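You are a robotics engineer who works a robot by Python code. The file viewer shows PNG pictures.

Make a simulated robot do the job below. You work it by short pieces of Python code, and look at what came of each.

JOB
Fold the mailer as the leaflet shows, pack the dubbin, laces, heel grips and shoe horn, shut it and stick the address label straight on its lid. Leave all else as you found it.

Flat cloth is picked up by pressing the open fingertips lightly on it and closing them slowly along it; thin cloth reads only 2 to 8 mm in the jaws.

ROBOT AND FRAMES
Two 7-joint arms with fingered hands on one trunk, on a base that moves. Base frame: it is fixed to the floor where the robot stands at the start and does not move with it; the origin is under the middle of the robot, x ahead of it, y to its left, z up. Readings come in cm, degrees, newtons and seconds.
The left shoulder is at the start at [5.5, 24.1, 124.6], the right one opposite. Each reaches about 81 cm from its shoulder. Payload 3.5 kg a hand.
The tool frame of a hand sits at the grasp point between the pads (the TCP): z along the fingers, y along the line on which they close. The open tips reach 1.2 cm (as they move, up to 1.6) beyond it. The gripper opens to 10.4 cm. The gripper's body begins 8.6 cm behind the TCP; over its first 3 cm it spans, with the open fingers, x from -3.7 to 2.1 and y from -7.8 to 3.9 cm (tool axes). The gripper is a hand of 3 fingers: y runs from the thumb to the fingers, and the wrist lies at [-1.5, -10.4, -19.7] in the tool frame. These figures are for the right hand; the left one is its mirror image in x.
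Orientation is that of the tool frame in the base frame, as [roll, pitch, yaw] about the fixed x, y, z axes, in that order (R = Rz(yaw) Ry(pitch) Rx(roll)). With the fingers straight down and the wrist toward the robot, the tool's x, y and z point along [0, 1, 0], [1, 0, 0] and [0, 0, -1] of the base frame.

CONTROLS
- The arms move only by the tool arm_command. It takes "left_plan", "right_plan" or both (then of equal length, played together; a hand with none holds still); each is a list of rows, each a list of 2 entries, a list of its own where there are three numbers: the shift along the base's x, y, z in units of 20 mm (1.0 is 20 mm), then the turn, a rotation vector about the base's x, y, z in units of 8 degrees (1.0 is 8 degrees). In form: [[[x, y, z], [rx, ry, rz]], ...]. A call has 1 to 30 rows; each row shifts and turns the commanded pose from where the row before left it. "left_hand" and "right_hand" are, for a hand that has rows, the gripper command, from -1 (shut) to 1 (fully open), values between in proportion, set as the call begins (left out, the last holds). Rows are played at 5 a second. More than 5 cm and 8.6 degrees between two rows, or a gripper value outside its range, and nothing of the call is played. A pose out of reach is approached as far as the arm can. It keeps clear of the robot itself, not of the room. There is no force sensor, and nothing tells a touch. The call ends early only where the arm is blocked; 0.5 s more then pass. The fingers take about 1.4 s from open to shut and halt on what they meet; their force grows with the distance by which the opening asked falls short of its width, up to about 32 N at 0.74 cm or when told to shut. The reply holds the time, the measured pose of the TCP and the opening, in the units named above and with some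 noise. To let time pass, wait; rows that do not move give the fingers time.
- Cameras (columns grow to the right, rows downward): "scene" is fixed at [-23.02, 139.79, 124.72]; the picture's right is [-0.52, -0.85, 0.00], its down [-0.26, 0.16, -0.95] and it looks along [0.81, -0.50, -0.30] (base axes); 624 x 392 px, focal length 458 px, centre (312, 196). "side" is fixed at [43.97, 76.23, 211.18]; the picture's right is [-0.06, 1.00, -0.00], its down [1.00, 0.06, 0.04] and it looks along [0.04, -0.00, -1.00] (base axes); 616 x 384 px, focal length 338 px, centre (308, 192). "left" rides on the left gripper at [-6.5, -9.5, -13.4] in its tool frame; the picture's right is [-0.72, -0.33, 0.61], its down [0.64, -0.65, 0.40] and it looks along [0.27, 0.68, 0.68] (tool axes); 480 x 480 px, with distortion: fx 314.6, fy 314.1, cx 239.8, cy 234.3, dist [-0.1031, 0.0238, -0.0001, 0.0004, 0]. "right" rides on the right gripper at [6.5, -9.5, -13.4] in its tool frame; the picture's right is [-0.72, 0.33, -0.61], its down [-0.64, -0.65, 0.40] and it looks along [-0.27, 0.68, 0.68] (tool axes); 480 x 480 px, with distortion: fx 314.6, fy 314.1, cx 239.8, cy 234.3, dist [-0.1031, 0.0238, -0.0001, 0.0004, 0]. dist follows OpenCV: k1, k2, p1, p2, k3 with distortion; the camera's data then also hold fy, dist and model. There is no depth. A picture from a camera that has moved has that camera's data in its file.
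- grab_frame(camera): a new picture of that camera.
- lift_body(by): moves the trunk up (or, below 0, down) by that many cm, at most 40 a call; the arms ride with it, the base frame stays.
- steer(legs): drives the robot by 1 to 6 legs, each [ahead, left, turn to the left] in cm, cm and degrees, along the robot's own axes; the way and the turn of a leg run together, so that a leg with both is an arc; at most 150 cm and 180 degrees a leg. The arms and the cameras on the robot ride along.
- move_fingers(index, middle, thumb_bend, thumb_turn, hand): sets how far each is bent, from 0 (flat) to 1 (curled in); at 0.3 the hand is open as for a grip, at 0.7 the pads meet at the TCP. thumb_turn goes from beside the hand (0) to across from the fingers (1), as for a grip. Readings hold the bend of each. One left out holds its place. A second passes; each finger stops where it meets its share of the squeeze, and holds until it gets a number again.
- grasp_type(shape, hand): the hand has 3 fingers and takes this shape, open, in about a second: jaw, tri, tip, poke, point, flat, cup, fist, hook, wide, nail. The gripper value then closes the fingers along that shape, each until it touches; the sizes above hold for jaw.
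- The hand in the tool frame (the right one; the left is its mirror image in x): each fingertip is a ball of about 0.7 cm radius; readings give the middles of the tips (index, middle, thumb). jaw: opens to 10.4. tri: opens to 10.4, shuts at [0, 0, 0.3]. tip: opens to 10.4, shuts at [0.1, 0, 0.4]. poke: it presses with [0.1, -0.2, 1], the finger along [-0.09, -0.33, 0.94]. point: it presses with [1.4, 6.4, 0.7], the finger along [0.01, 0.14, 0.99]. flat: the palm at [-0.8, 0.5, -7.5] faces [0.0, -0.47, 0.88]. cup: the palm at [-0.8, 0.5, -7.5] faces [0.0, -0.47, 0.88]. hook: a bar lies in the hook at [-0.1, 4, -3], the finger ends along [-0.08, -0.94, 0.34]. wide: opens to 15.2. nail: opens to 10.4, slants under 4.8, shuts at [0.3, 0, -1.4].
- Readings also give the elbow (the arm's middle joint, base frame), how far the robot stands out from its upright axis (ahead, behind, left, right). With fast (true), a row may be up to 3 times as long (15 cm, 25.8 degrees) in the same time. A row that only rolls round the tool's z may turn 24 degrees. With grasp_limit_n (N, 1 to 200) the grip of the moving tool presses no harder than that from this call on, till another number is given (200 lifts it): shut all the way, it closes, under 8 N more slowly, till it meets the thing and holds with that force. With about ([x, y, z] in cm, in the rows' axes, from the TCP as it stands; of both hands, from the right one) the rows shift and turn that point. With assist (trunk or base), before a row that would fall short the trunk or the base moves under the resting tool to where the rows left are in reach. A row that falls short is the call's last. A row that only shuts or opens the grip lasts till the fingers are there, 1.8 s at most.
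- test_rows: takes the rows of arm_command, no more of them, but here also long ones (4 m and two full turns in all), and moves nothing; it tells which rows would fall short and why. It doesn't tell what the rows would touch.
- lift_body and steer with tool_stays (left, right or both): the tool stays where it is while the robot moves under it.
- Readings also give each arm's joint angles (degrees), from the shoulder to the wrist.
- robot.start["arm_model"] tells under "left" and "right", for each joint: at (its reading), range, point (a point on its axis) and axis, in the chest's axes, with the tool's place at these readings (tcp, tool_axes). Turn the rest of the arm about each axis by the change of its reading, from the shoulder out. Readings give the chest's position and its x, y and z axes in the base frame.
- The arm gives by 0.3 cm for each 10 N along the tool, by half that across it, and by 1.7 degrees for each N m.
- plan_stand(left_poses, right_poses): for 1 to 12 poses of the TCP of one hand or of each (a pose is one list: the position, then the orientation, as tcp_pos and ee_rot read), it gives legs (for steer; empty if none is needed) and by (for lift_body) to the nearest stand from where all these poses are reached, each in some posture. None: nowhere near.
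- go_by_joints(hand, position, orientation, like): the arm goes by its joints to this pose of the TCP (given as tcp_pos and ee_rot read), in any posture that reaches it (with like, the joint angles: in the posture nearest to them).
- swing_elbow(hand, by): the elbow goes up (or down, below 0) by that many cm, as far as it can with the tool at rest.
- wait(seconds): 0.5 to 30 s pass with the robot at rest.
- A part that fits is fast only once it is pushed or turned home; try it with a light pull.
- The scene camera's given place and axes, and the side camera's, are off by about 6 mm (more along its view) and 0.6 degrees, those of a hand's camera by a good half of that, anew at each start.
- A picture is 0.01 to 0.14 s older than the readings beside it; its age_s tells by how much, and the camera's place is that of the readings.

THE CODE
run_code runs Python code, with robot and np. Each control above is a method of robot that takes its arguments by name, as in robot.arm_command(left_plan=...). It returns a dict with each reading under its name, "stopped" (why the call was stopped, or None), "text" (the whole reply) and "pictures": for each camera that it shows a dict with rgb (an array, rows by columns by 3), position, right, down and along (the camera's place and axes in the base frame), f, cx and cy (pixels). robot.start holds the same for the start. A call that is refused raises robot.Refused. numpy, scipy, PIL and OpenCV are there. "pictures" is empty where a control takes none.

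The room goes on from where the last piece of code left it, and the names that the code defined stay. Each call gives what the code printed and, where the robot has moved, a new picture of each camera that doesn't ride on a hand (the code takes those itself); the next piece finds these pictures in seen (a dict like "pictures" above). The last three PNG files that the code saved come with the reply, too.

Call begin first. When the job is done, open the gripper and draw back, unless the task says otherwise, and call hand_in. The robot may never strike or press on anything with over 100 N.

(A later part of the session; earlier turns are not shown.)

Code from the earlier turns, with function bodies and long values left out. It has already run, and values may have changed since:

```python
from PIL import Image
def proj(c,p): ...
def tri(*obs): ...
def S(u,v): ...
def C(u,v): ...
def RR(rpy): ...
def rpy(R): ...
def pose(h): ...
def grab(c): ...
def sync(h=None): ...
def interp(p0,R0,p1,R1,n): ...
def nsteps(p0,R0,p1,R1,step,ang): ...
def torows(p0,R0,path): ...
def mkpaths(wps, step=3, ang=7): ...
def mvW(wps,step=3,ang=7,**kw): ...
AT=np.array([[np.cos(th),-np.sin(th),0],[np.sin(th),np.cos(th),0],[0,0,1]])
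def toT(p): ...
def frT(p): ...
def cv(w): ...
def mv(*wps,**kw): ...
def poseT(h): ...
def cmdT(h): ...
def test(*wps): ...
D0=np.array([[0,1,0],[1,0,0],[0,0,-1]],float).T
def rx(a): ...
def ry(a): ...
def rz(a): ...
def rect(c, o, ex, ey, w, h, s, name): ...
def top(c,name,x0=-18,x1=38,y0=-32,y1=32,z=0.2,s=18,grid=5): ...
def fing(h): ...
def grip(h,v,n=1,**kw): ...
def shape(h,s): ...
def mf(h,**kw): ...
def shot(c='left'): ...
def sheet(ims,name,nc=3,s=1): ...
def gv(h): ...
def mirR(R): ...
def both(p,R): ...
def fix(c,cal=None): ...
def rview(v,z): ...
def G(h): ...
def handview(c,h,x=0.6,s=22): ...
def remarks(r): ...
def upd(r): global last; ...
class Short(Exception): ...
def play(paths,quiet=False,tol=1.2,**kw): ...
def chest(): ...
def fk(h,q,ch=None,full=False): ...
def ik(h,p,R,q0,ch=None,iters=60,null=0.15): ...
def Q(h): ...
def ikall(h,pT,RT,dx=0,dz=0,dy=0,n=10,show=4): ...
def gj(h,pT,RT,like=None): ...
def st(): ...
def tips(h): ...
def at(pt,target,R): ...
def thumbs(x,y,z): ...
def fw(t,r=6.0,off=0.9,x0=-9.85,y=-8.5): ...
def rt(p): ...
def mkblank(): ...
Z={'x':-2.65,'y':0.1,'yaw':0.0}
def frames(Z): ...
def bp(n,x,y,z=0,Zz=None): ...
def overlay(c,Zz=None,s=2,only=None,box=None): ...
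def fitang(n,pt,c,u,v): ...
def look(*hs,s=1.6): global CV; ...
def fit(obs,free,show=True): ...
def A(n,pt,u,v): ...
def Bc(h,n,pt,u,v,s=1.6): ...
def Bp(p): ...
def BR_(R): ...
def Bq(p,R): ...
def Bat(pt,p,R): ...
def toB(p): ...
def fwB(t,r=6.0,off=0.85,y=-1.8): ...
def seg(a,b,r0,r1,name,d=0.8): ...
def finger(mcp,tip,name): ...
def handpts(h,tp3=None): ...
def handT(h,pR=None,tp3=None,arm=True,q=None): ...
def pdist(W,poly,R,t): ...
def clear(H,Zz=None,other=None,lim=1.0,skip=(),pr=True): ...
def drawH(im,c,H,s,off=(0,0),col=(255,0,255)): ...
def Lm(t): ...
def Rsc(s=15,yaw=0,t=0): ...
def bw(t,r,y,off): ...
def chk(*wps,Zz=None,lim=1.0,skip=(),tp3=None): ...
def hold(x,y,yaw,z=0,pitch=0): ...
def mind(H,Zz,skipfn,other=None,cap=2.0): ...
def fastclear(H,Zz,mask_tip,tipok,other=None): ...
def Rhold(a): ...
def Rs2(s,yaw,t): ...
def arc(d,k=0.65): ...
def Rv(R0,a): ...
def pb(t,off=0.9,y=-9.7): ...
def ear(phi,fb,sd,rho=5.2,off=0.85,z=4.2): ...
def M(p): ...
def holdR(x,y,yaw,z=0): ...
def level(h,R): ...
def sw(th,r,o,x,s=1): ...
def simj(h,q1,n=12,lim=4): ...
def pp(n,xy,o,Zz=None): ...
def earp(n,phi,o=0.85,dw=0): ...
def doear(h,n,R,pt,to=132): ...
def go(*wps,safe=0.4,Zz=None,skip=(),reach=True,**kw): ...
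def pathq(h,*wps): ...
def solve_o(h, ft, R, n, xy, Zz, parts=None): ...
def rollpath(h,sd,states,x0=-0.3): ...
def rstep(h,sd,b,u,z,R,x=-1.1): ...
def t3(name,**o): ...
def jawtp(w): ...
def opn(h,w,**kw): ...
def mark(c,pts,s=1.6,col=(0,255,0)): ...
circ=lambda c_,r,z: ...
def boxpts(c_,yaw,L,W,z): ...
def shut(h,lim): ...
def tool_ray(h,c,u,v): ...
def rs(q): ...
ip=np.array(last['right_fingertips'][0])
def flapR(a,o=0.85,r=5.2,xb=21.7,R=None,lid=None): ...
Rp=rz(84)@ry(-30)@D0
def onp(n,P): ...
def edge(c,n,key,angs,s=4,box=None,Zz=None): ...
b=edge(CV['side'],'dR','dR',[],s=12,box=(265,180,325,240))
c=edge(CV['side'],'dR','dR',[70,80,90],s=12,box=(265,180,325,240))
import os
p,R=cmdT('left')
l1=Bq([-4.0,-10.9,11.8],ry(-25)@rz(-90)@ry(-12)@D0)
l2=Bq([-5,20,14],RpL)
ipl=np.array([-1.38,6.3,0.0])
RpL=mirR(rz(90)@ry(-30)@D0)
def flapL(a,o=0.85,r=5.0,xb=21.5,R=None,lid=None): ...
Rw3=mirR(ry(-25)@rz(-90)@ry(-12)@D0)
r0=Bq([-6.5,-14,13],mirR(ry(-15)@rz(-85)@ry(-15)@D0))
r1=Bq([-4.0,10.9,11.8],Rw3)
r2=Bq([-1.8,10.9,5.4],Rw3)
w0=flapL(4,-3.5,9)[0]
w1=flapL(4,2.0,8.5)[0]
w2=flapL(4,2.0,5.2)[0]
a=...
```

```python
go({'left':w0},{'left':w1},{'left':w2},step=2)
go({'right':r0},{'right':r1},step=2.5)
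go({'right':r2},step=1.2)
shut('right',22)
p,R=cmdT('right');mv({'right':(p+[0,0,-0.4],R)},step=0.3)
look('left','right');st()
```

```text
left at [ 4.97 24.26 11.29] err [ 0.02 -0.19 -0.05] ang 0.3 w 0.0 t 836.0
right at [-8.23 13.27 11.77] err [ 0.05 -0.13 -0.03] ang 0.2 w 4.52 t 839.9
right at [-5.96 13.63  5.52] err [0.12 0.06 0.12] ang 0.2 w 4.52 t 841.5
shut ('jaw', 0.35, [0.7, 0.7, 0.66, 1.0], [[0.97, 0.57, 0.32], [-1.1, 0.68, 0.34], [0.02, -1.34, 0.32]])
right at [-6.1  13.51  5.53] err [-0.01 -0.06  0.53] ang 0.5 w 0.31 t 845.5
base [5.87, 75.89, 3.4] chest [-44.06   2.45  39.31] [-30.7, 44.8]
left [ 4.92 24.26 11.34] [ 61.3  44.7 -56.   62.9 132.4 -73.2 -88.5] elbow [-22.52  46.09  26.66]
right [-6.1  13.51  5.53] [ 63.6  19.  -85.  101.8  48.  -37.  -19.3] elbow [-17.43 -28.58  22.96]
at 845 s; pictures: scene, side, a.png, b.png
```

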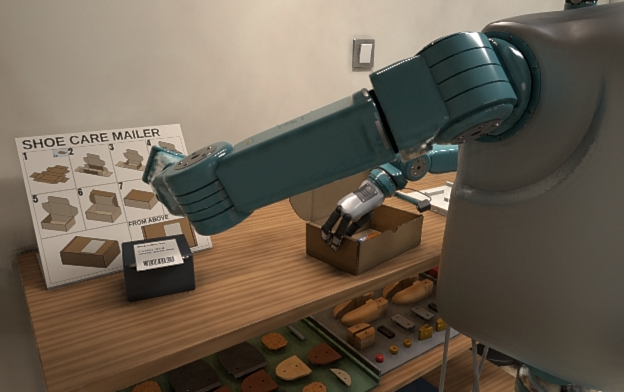

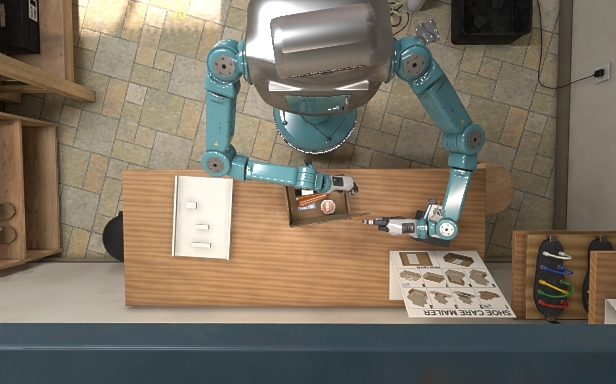

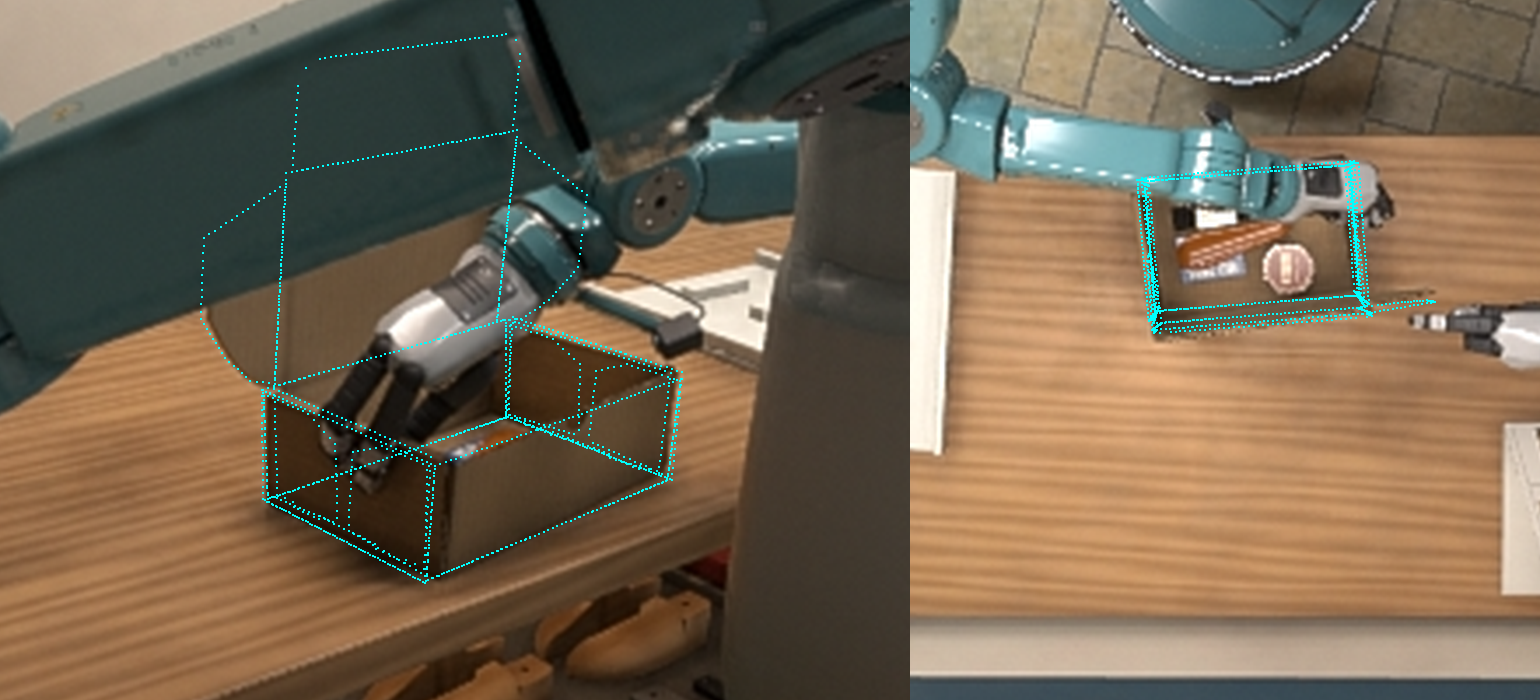

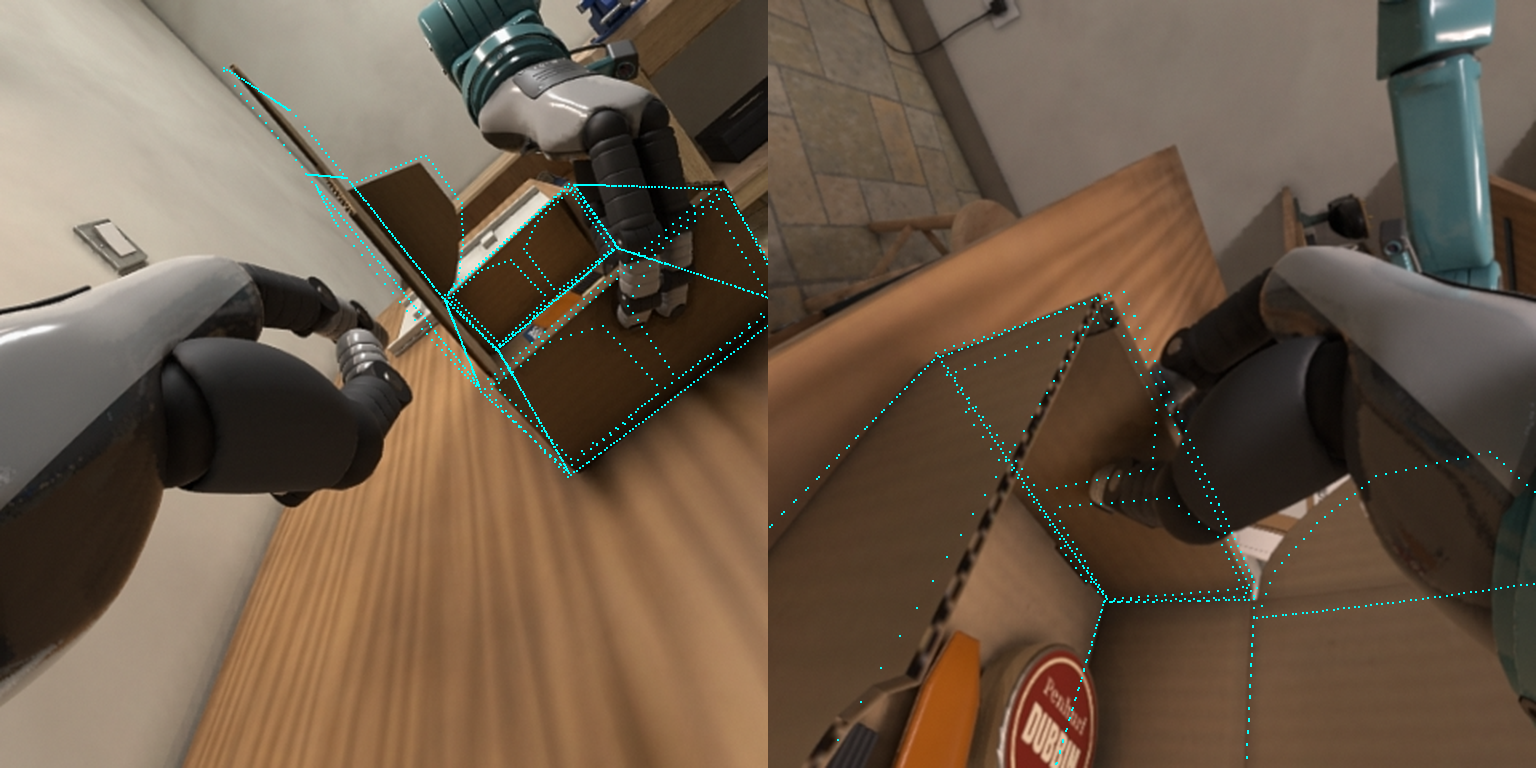

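```python
fit([A('floor',(-7.15,11.25),442,587),A('floor',(7.15,11.25),272,500),A('floor',(-7.15,-11.25),664,478),Bc('left','floor',(7.15,11.25),578,474),Bc('left','B',(14.45,10.1),492,378),Bc('left','B',(14.45,-10.1),443,298),Bc('right','sL',(-7.3,18.7),1110,300)],['x','y','yaw'])
RpL=mirR(rz(92)@ry(-30)@D0)
mv(*[{'left':flapL(a,o,r,lid=l)[0]} for a,l,o,r in [(4,8,1.1,5.2),(10,14,0.9,5.2),(18,21,0.85,5.1),(30,24,0.85,5.0),(45,24,0.85,4.9),(60,22,0.85,4.8),(75,19,0.85,4.7)]],step=0.6)
Z.update(lid=22,dL=72)
look('left','right');st()
```

```text
{'x': -3.34, 'y': 2.28, 'yaw': 6.9} res [2.2 0.4 2.4 4.1 5.5 4.1 4.8]
left at [-2.45 19.93  9.66] err [-0.09 -0.14 -0.17] ang 0.2 w 0.0 t 849.7
base [5.87, 75.89, 3.4] chest [-44.06   2.49  39.31] [-30.7, 44.8]
left [-2.45 19.93  9.66] [ 50.4  54.8 -56.6  90.  131.8 -56.5 -82.7] elbow [-27.79  49.71  25.88]
right [-6.13 13.3   5.27] [ 63.7  19.  -85.3 101.7  48.2 -36.8 -19.8] elbow [-17.48 -28.68  23.21]
at 850 s; pictures: scene, side, a.png, b.png
```

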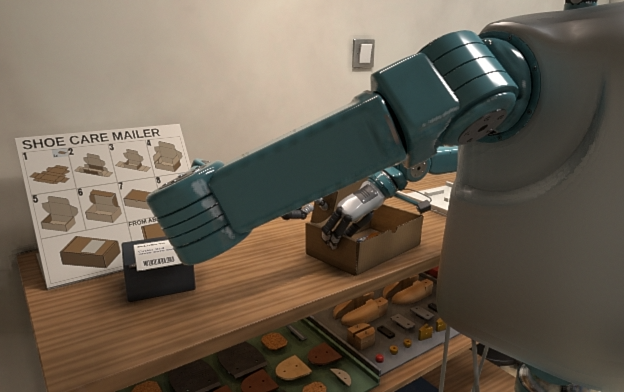

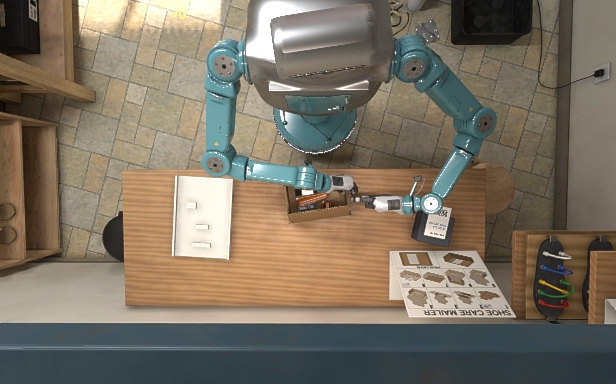

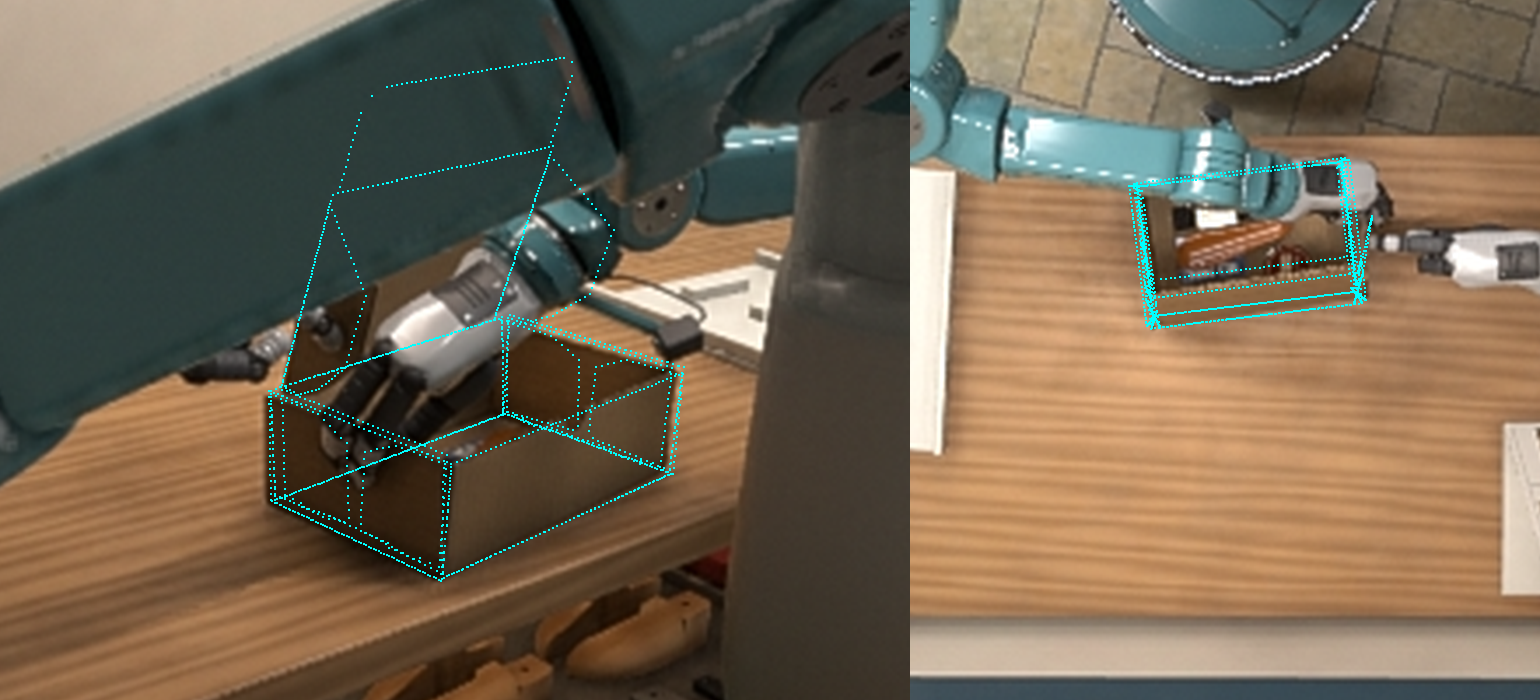

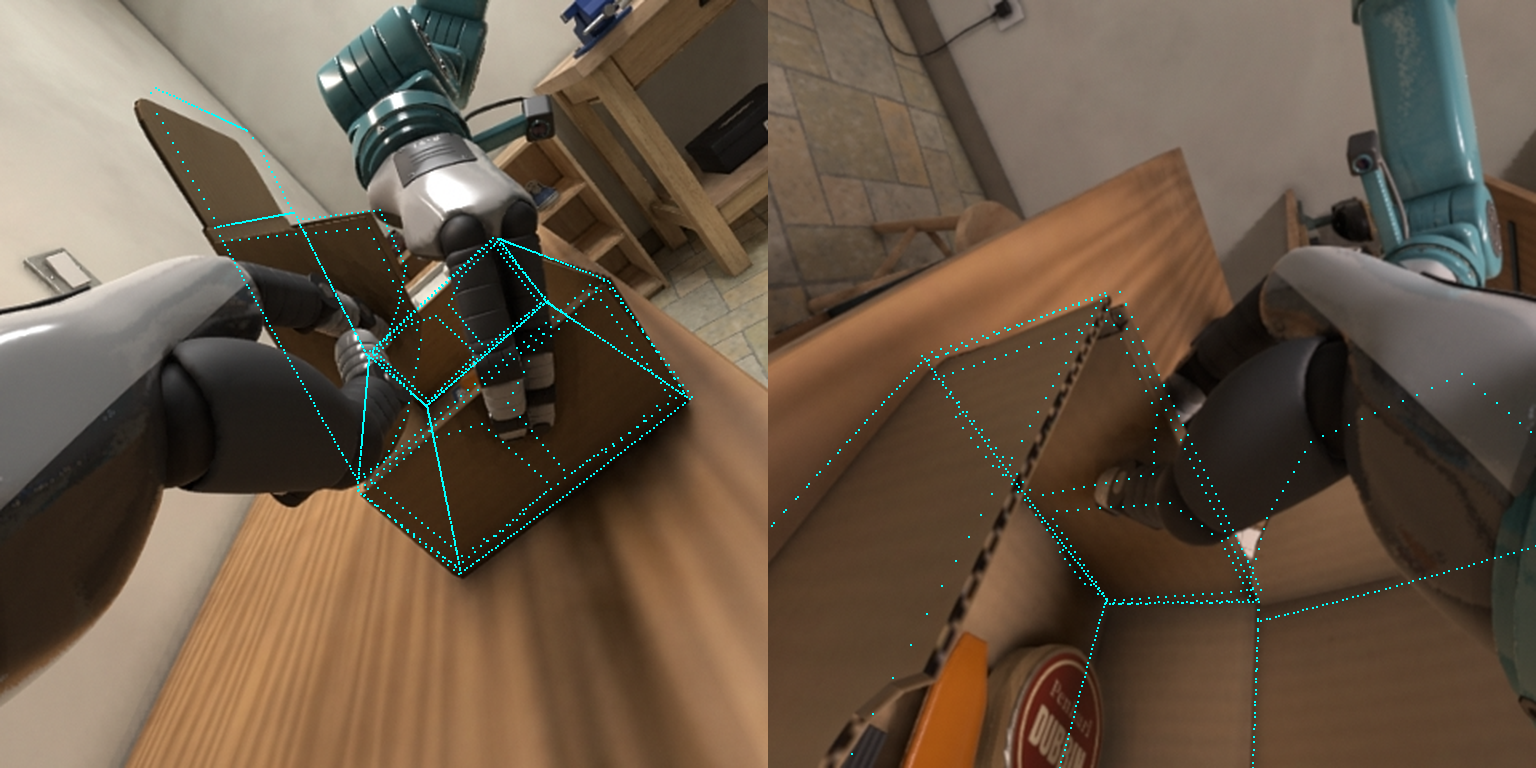

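```python
Z.update(y=2.5,yaw=6.5)
mv(*[{'left':flapL(a,0.85,4.6,21.8,lid=l)[0]} for a,l in [(88,16),(100,14),(112,12),(124,11)]],step=0.55)
upd(robot.wait(seconds=2))
Z.update(lid=11,dL=123);look('left');im1=np.array(Image.open('b.png'));im2=np.array(Image.open('a.png'))[:,910:]
mv(*[{'left':flapL(a,0.85,4.6,21.8,lid=l)[0]} for a,l in [(110,11),(95,12),(80,12),(60,12)]],step=0.7)
upd(robot.wait(seconds=1))
Z.update(lid=11,dL=88)
look('left','right');Image.fromarray(np.hstack([im1[:700],im2])).save('c.png');st()
```

```text
left at [-1.08 16.24 10.69] err [-0.13 -0.26 -0.22] ang 0.5 w 0.0 t 851.6
left at [-1.03 21.24 10.85] err [-0.12 -0.2  -0.08] ang 0.4 w 0.02 t 855.9
base [5.88, 75.89, 3.4] chest [-44.2    2.6   39.27] [-30.7, 44.8]
left [-1.   21.25 10.87] [ 52.8  53.7 -55.8  85.6 132.5 -60.9 -83.3] elbow [-27.37  49.54  26.19]
right [-5.97 13.32  5.24] [ 63.6  19.  -85.4 101.4  48.3 -36.6 -20. ] elbow [-17.14 -28.82  23.  ]
at 857 s; pictures: scene, side, a.png, b.png, c.png
```

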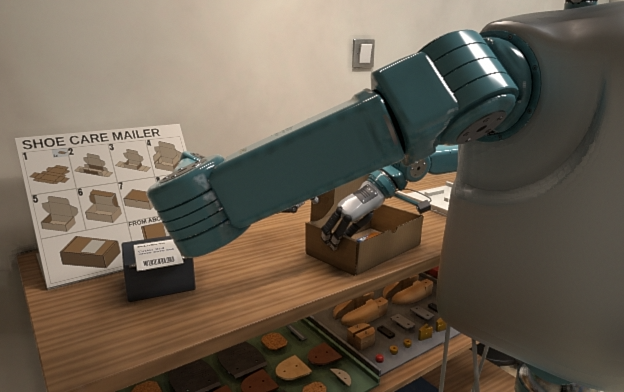

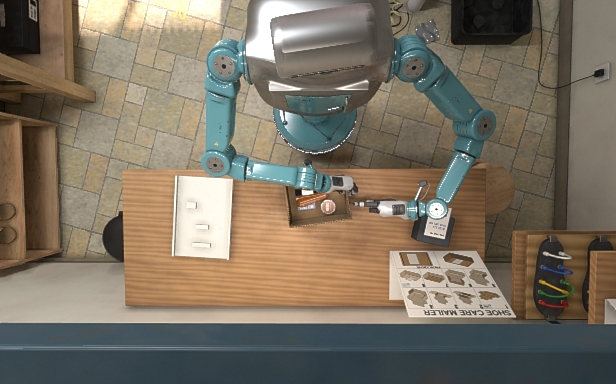

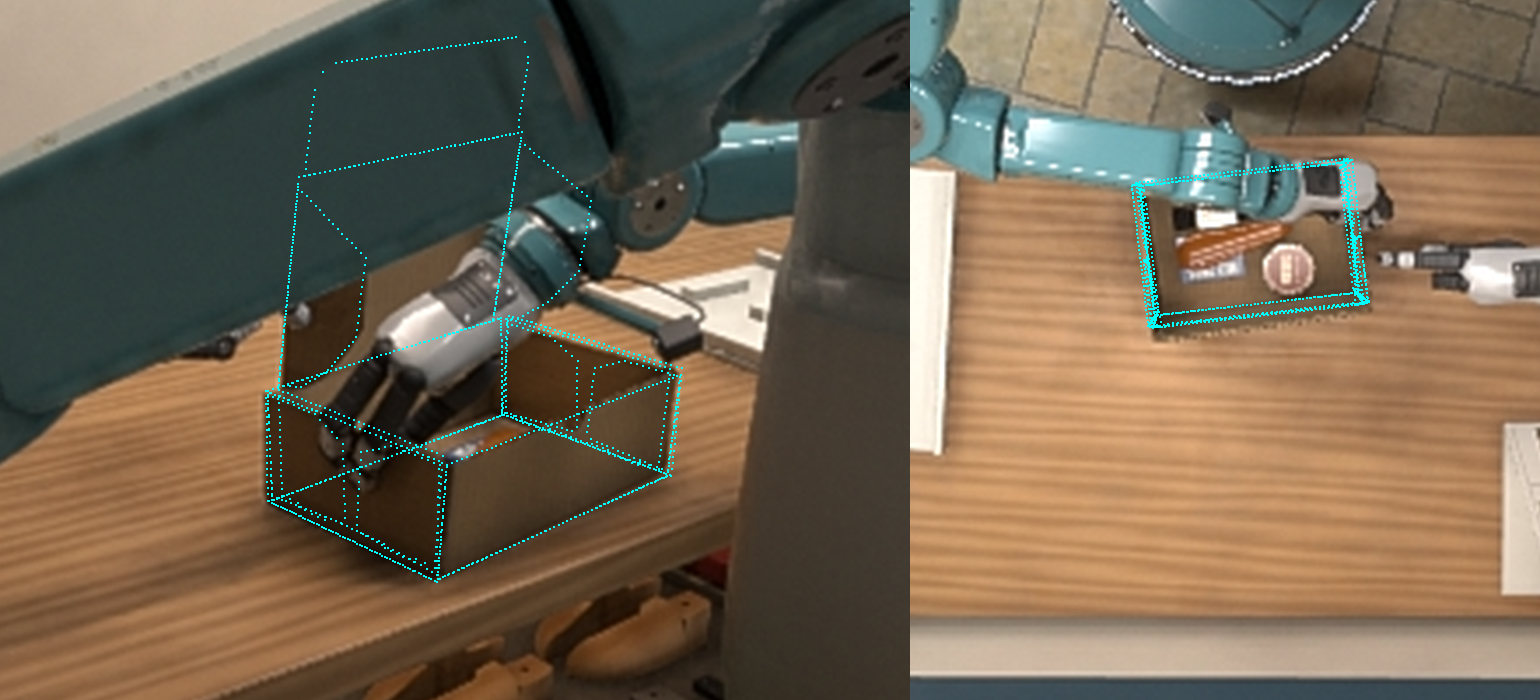

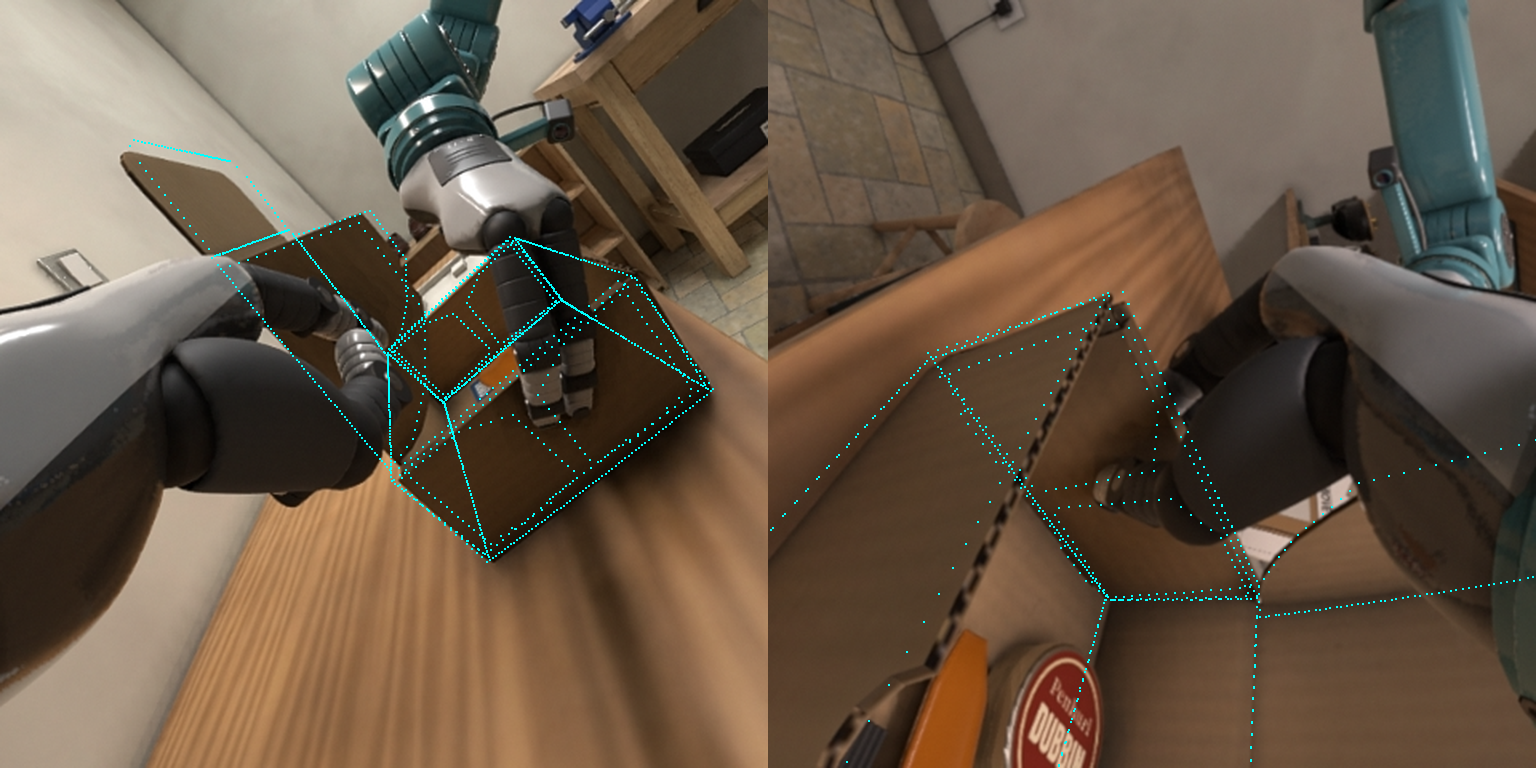

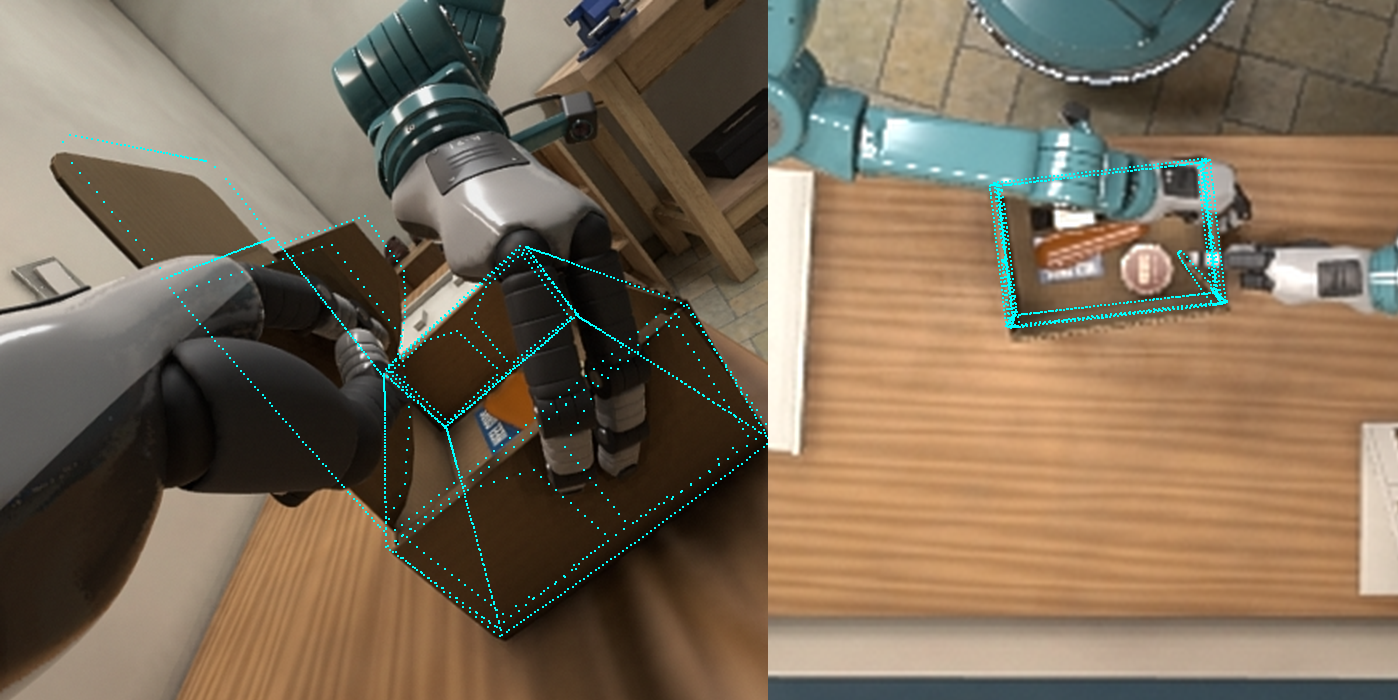

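```python
Z.update(lid=8,dL=88,dR=88,tuck=0)
Zsave=dict(Z)
ptp=[[1.38,6.3,0],[-1.01,-0.69,-5.74],[1.71,3.1,-2.7]]
def stopL(yaw=-102,pit=22,y=2.5,z=5.2,o=0.8,rol=0):
    R=mirR(rz(-yaw)@ry(-pit)@rx(rol)@D0)
    return at(ipl,pp('B',(7.15+z,y),o),BR_(R))
def tuckP(l,t,lead,y=3,r=5.0,g=30,Amax=92):
    Zz=dict(Z,lid=l,tuck=t);A_=min(Amax,Z['B']-90+l+t+lead)
    return at([0,0,0.3],pp('tuck',(28.35+r,y),0,Zz),BR_(ry(-A_)@D0@ry(g))),Zz
for yawB,xy in [(15,(-3.3,1.5)),(22,(-2.8,1.0))]:
    Z.update(x=xy[0],y=xy[1],yaw=yawB);print('box yaw',yawB)
    for ya,pi,ro in [(-102,22,0),(-108,22,0),(-100,22,10),(-105,30,5)]:
        pr=stopL(ya,pi,rol=ro);q,e,m=ik('left',frT(pr[0]),AT@pr[1],Q('left'),iters=60,null=0.1)
        print('  L',ya,pi,ro,np.round(q),round(e,1),end=' ');clear(handT('left',pr,ptp,q=q),dict(Z,lid=0),lim=1.5)
    q=[57,61,-59,90,136,-63,-86];q=np.array([54,66,-61,124,101,-42,-58.])
    for l,t,ld in [(8,0,0),(6,10,25),(2,30,28),(0,60,25),(0,80,15),(0,95,0)]:
        pr,Zz=tuckP(l,t,ld);q,e,m=ik('right',frT(pr[0]),AT@pr[1],q,iters=80,null=0.1)
        print('  R',l,t,np.round(q),round(e,1),end=' ');clear(handT('right',pr,jawtp(0.2),q=q),Zz,lim=1.5,skip=('tuck',))
Z.update(Zsave)
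```

```text
box yaw 15
  L -102 22 0 [ 54.  26. -49.  61. 106. -66. -80.] 0.0     {'idxT/B': -0.1, 'idx2/B': 0.0, 'idx2/lid': 0.1, 'idx1/lid': 0.1, 'thT/B': 0.3, 'th2/B': 0.4, 'idx1/B': 0.4, 'thT/lid': 0.6, 'idxT/lid': 0.7, 'th2/eBL': 1.1, 'palm/lid': 1.3, 'th1/B': 1.4, 'th2/lid': 1.4, 'th1/eBL': 1.4, 'th2/sL': 1.4, 'th2/dL': 1.5, 'palm/dL': 1.5}
  L -108 22 0 [ 58.  21. -49.  50. 107. -74. -88.] 0.0     {'idxT/B': -0.1, 'idx2/B': 0.1, 'idx2/lid': 0.2, 'idx1/lid': 0.2, 'idx1/B': 0.6, 'idxT/lid': 0.7, 'thT/B': 0.8, 'thT/lid': 0.9, 'th2/B': 1.0}
  L -100 22 10 [ 58.  20. -49.  47. 108. -75. -80.] 0.0     {'idxT/B': -0.1, 'idx2/B': 0.3, 'idx2/lid': 0.4, 'th2/B': 0.5, 'thT/B': 0.6, 'idx1/lid': 0.6, 'idxT/lid': 0.7, 'idx1/B': 0.8, 'thT/lid': 0.8, 'th2/eBL': 1.4}
  L -105 30 5 [ 58.  15. -41.  35. 109. -81. -96.] 0.0     {'idxT/B': -0.1, 'idx2/B': 0.3, 'idx2/lid': 0.4, 'idx1/lid': 0.6, 'idx1/B': 0.7, 'idxT/lid': 0.8, 'th2/B': 0.9, 'thT/B': 0.9, 'thT/lid': 1.3}
  R 8 0 [ 80.  27. -64. 110.  56. -68.  72.] 0.0     {}
  R 6 10 [ 60.  32. -62. 125.  10. -52.  76.] 0.0     {}
  R 2 30 [ 41.  30. -55. 124. -20. -34.  76.] 0.0     {}
  R 0 60 [  9.   4. -26. 111. -48.  16.  64.] 0.0     {}
  R 0 80 [  9.   3. -25. 101. -25.  32.  37.] 0.0     {}
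  R 0 95 [ 10.   7. -29.  99. -14.  33.  27.] 0.0     {'wrist/F': 1.4}
box yaw 22
  L -102 22 0 [ 50.  31. -51.  73. 105. -56. -71.] 0.0     {'idxT/B': -0.1, 'idx2/B': 0.0, 'idx2/lid': 0.1, 'idx1/lid': 0.1, 'thT/B': 0.3, 'th2/B': 0.4, 'idx1/B': 0.4, 'thT/lid': 0.6, 'idxT/lid': 0.7, 'th2/eBL': 1.1, 'palm/lid': 1.3, 'th1/B': 1.4, 'th2/lid': 1.4, 'th1/eBL': 1.4, 'th2/sL': 1.4, 'th2/dL': 1.5, 'palm/dL': 1.5}
  L -108 22 0 [ 53.  27. -49.  63. 106. -65. -79.] 0.0     {'idxT/B': -0.1, 'idx2/B': 0.1, 'idx2/lid': 0.2, 'idx1/lid': 0.2, 'idx1/B': 0.6, 'idxT/lid': 0.7, 'thT/B': 0.8, 'thT/lid': 0.9, 'th2/B': 1.0}
  L -100 22 10 [ 53.  26. -49.  61. 107. -66. -71.] 0.0     {'idxT/B': -0.1, 'idx2/B': 0.3, 'idx2/lid': 0.4, 'th2/B': 0.5, 'thT/B': 0.6, 'idx1/lid': 0.6, 'idxT/lid': 0.7, 'idx1/B': 0.8, 'thT/lid': 0.8, 'th2/eBL': 1.4}
  L -105 30 5 [ 50.  22. -40.  54. 109. -71. -86.] 0.0     {'idxT/B': -0.1, 'idx2/B': 0.3, 'idx2/lid': 0.4, 'idx1/lid': 0.6, 'idx1/B': 0.7, 'idxT/lid': 0.8, 'th2/B': 0.9, 'thT/B': 0.9, 'thT/lid': 1.3}
  R 8 0 [ 81.  28. -65. 106.  63. -63.  62.] 0.0     {}
  R 6 10 [ 60.  35. -60. 122.  21. -43.  67.] 0.0     {}
  R 2 30 [ 41.  32. -52. 121.  -6. -24.  66.] 0.0     {}
  R 0 60 [ 16.  14. -31. 108. -28.  17.  56.] 0.0     {}
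  R 0 80 [ 14.   9. -29.  98. -20.  35.  40.] 0.0     {}
  R 0 95 [ 15.  12. -32.  96. -13.  37.  34.] 0.0     {'wrist/F': 1.4}
at 857 s; pictures: none, as the robot has not moved
```

```python
p,R=cmdT('left');go({'left':(p+[2.5,5,1.5],R)},step=2)
p,R=cmdT('right');mv({'right':(p+[0,0,0.33],R)},step=0.3)
p,R=cmdT('right');pb=toB(p);Rb=rz(-Z['yaw'])@R
Z.update(x=-3.2,y=1.5,yaw=15.0)
mv({'right':Bq(pb,Rb)},step=0.3,ang=1.2)
opn('right',4.0)
go({'right':Bq([-4.0,10.9,11.8],Rw3)},step=1.2,safe=0.0)
look('left','right');st()
```

```text
left at [ 1.57 26.1  12.29] err [-0.02 -0.34 -0.14] ang 0.4 w 0.02 t 857.8
right at [-5.92 13.34  5.29] err [ 0.17 -0.23 -0.04] ang 0.2 w 0.38 t 858.6
right at [-7.47 11.99  5.23] err [ 0.08 -0.05 -0.1 ] ang 0.1 w 0.39 t 860.5
right at [-9.96 10.73 11.8 ] err [-0.07 -0.26  0.  ] ang 0.2 w 3.95 t 863.9
base [5.88, 75.89, 3.4] chest [-44.27   2.62  39.35] [-30.7, 44.8]
left [ 1.58 26.08 12.26] [ 57.6  53.  -55.2  73.6 135.3 -71.1 -87.4] elbow [-25.57  49.31  27.6 ]
right [-9.96 10.73 11.8 ] [ 73.6  26.3 -86.5 114.5  64.6 -38.7 -27.4] elbow [-15.77 -32.36  27.99]
at 864 s; pictures: scene, side, a.png, b.png
```

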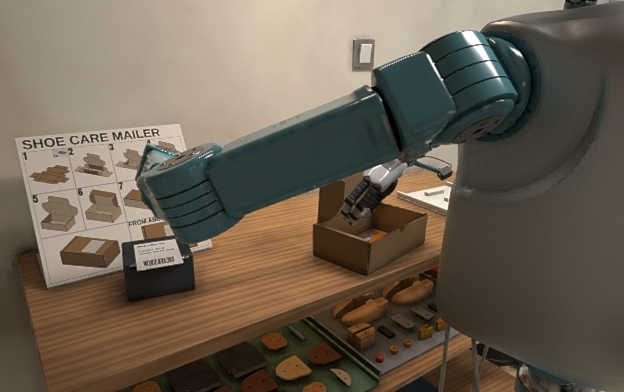

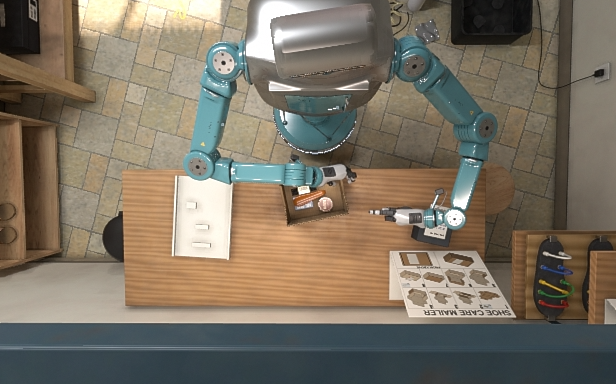

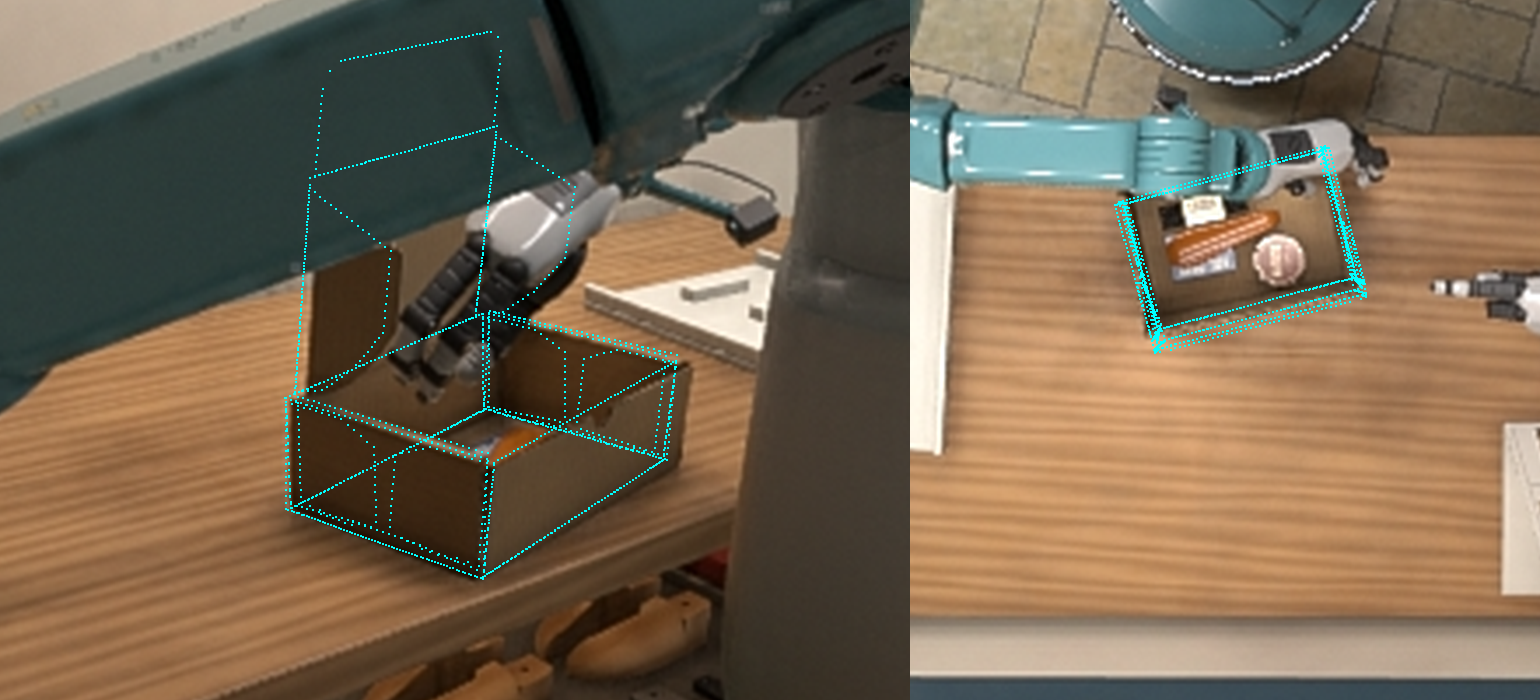

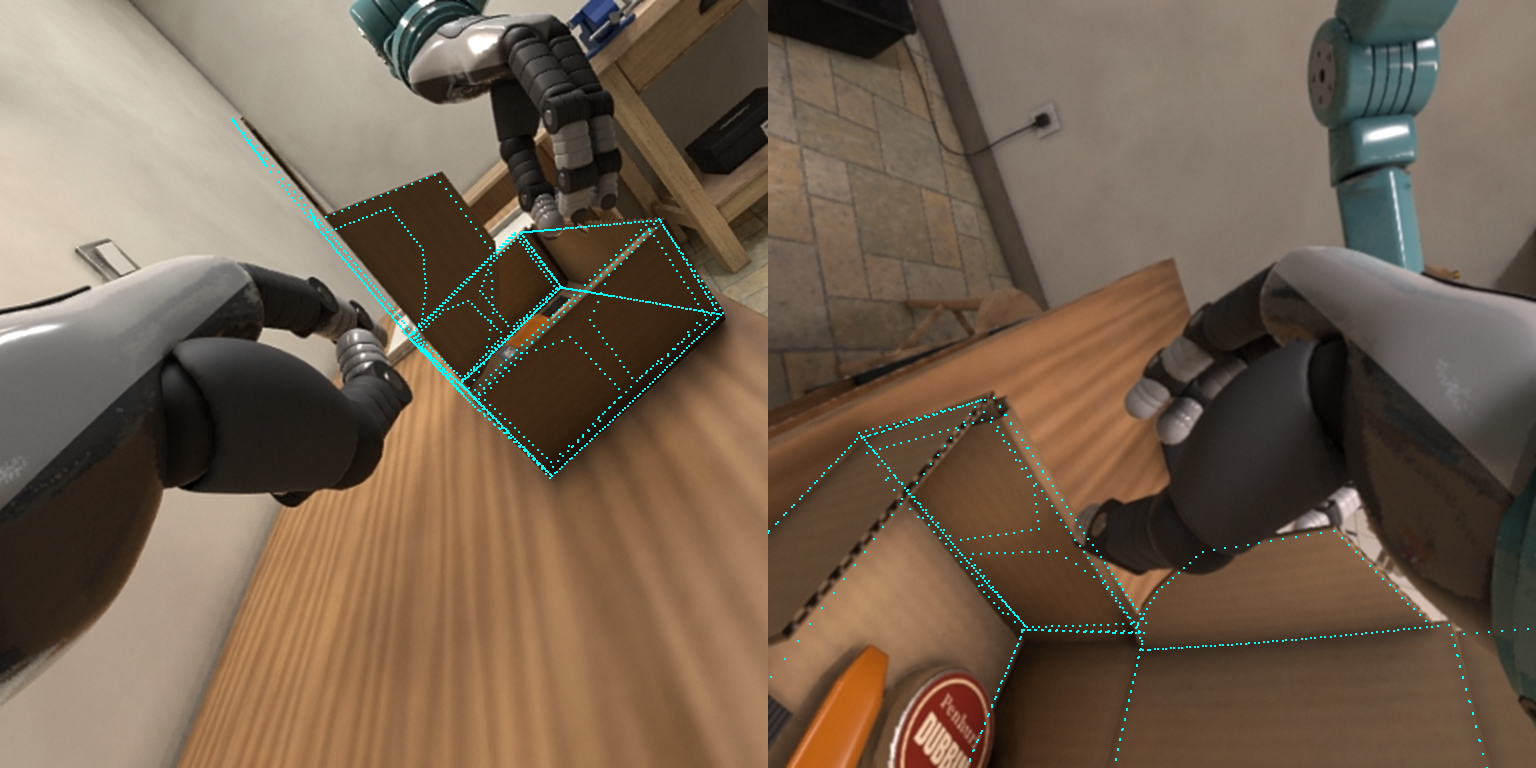

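```python
fit([A('floor',(-7.15,11.25),481,578),A('floor',(7.15,11.25),292,511),A('floor',(-7.15,-11.25),679,467),Bc('left','floor',(7.15,11.25),555,475),Bc('left','floor',(-7.15,11.25),725,317),Bc('left','sL',(-7.3,18.7),660,221),Bc('right','sL',(-7.3,18.7),1006,403),Bc('right','floor',(7.15,10.45),1024,629),Bc('left','tuck',(35.05,8),242,117),Bc('left','dL',(25.5,16.45),444,171),Bc('right','dL',(25.5,16.45),1333,528),A('dL',(25.5,16.45),401,254)],['x','y','yaw','lid','dL'])
h0=Bq([-8,3,20],ry(-20)@rz(45)@ry(-10)@D0)
h1=tuckP(Z['lid'],0,5,r=10)[0];h05=(h1[0]+[-7,0,0],h1[1])
chk({'right':h0},{'right':h05},{'right':h1},lim=2.5)
pathq('right',{'right':h0},{'right':h05},{'right':h1})
```

```text
{'x': -3.36, 'y': 1.67, 'yaw': 14.26, 'lid': 9.42, 'dL': 90.23} res [1.1 1.5 4.  2.2 0.8 1.4 7.6 5.5 3.9 3.2 3.4 1.8]
chk n 14 {'r:midT/tuck': (2.3, 12)} margin {'right': 0} err {'right': np.float64(1.7)}
0 [-10.3   9.3  13.4] [ 70.  30. -82. 121.  54. -42. -13.] 0.0
2 [-11.1   6.   16.7] [ 61.  35. -72. 135.  36. -54.  11.] 0.0
4 [-11.9   2.6  20. ] [ 56.  37. -65. 144.  24. -70.  30.] 1.7
6 [-9.9  3.6 23.8] [ 60.  31. -58. 142.  32. -78.  45.] 0.0
8 [-8.   4.7 27.6] [ 65.  26. -52. 137.  40. -85.  61.] 0.0
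10 [-6.1  5.7 31.4] [ 72.  22. -50. 130.  46. -89.  78.] 0.0
12 [-1.5  5.7 31.4] [ 75.  24. -52. 121.  49. -80.  73.] 0.0
13 [ 0.9  5.7 31.4] [ 77.  24. -53. 115.  50. -77.  70.] 0.0
at 864 s; pictures: none, as the robot has not moved
```

```python
Z['yaw']=13.5
h1=tuckP(Z['lid'],0,5,r=10)[0];h05=(h1[0]+[-5,0,0],h1[1])
h0=Bq([-3,5,19],ry(-8)@rz(65)@ry(-10)@D0)
chk({'right':h0},{'right':h05},{'right':h1},lim=2.5)
pathq('right',{'right':h0},{'right':h05},{'right':h1})
```

```text
chk n 13 {'r:midT/dL': (1.2, 2), 'r:mid2/dL': (1.6, 1), 'r:mid2/tuck': (2.1, 7), 'r:midT/tuck': (2.1, 8), 'r:mid1/tuck': (2.2, 7), 'r:mid1/dL': (2.3, 1), 'r:idxT/dL': (2.4, 2)} margin {'right': 17} err {'right': np.float64(0.0)}
0 [-9.3  9.7 13.6] [ 74.  28. -83. 116.  65. -42. -20.] 0.0
2 [-8.1  7.1 17.2] [ 75.  31. -76. 119.  65. -50.  -3.] 0.0
4 [-7.   5.8 20.8] [ 75.  33. -70. 122.  63. -55.  16.] 0.0
6 [-6.   5.7 24.3] [ 75.  33. -65. 124.  56. -61.  39.] 0.0
8 [-5.   5.7 27.8] [ 76.  31. -61. 126.  52. -69.  61.] 0.0
10 [-4.1  5.6 31.4] [ 80.  28. -58. 126.  50. -80.  82.] 0.0
12 [ 0.9  5.6 31.4] [ 82.  27. -60. 116.  52. -72.  75.] 0.0
at 864 s; pictures: none, as the robot has not moved
```

```python
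h0=Bq([-4,4,18],ry(-8)@rz(70)@ry(-10)@D0)
go({'right':h0},{'right':h05},{'right':h1},step=2.2)
look('left','right');st()
```

```text
right at [ 1.09  5.41 31.29] err [ 0.17 -0.22 -0.07] ang 0.3 w 3.95 t 868.0
base [5.88, 75.89, 3.4] chest [-44.04   2.56  39.23] [-30.7, 44.8]
left [ 1.6  26.09 12.25] [ 57.6  53.1 -55.2  73.8 135.3 -71.1 -87.3] elbow [-25.57  49.31  27.6 ]
right [ 1.09  5.41 31.29] [ 81.4  27.3 -59.1 115.7  52.  -72.8  75. ] elbow [-14.55 -32.86  32.84]
at 868 s; pictures: scene, side, a.png, b.png
```

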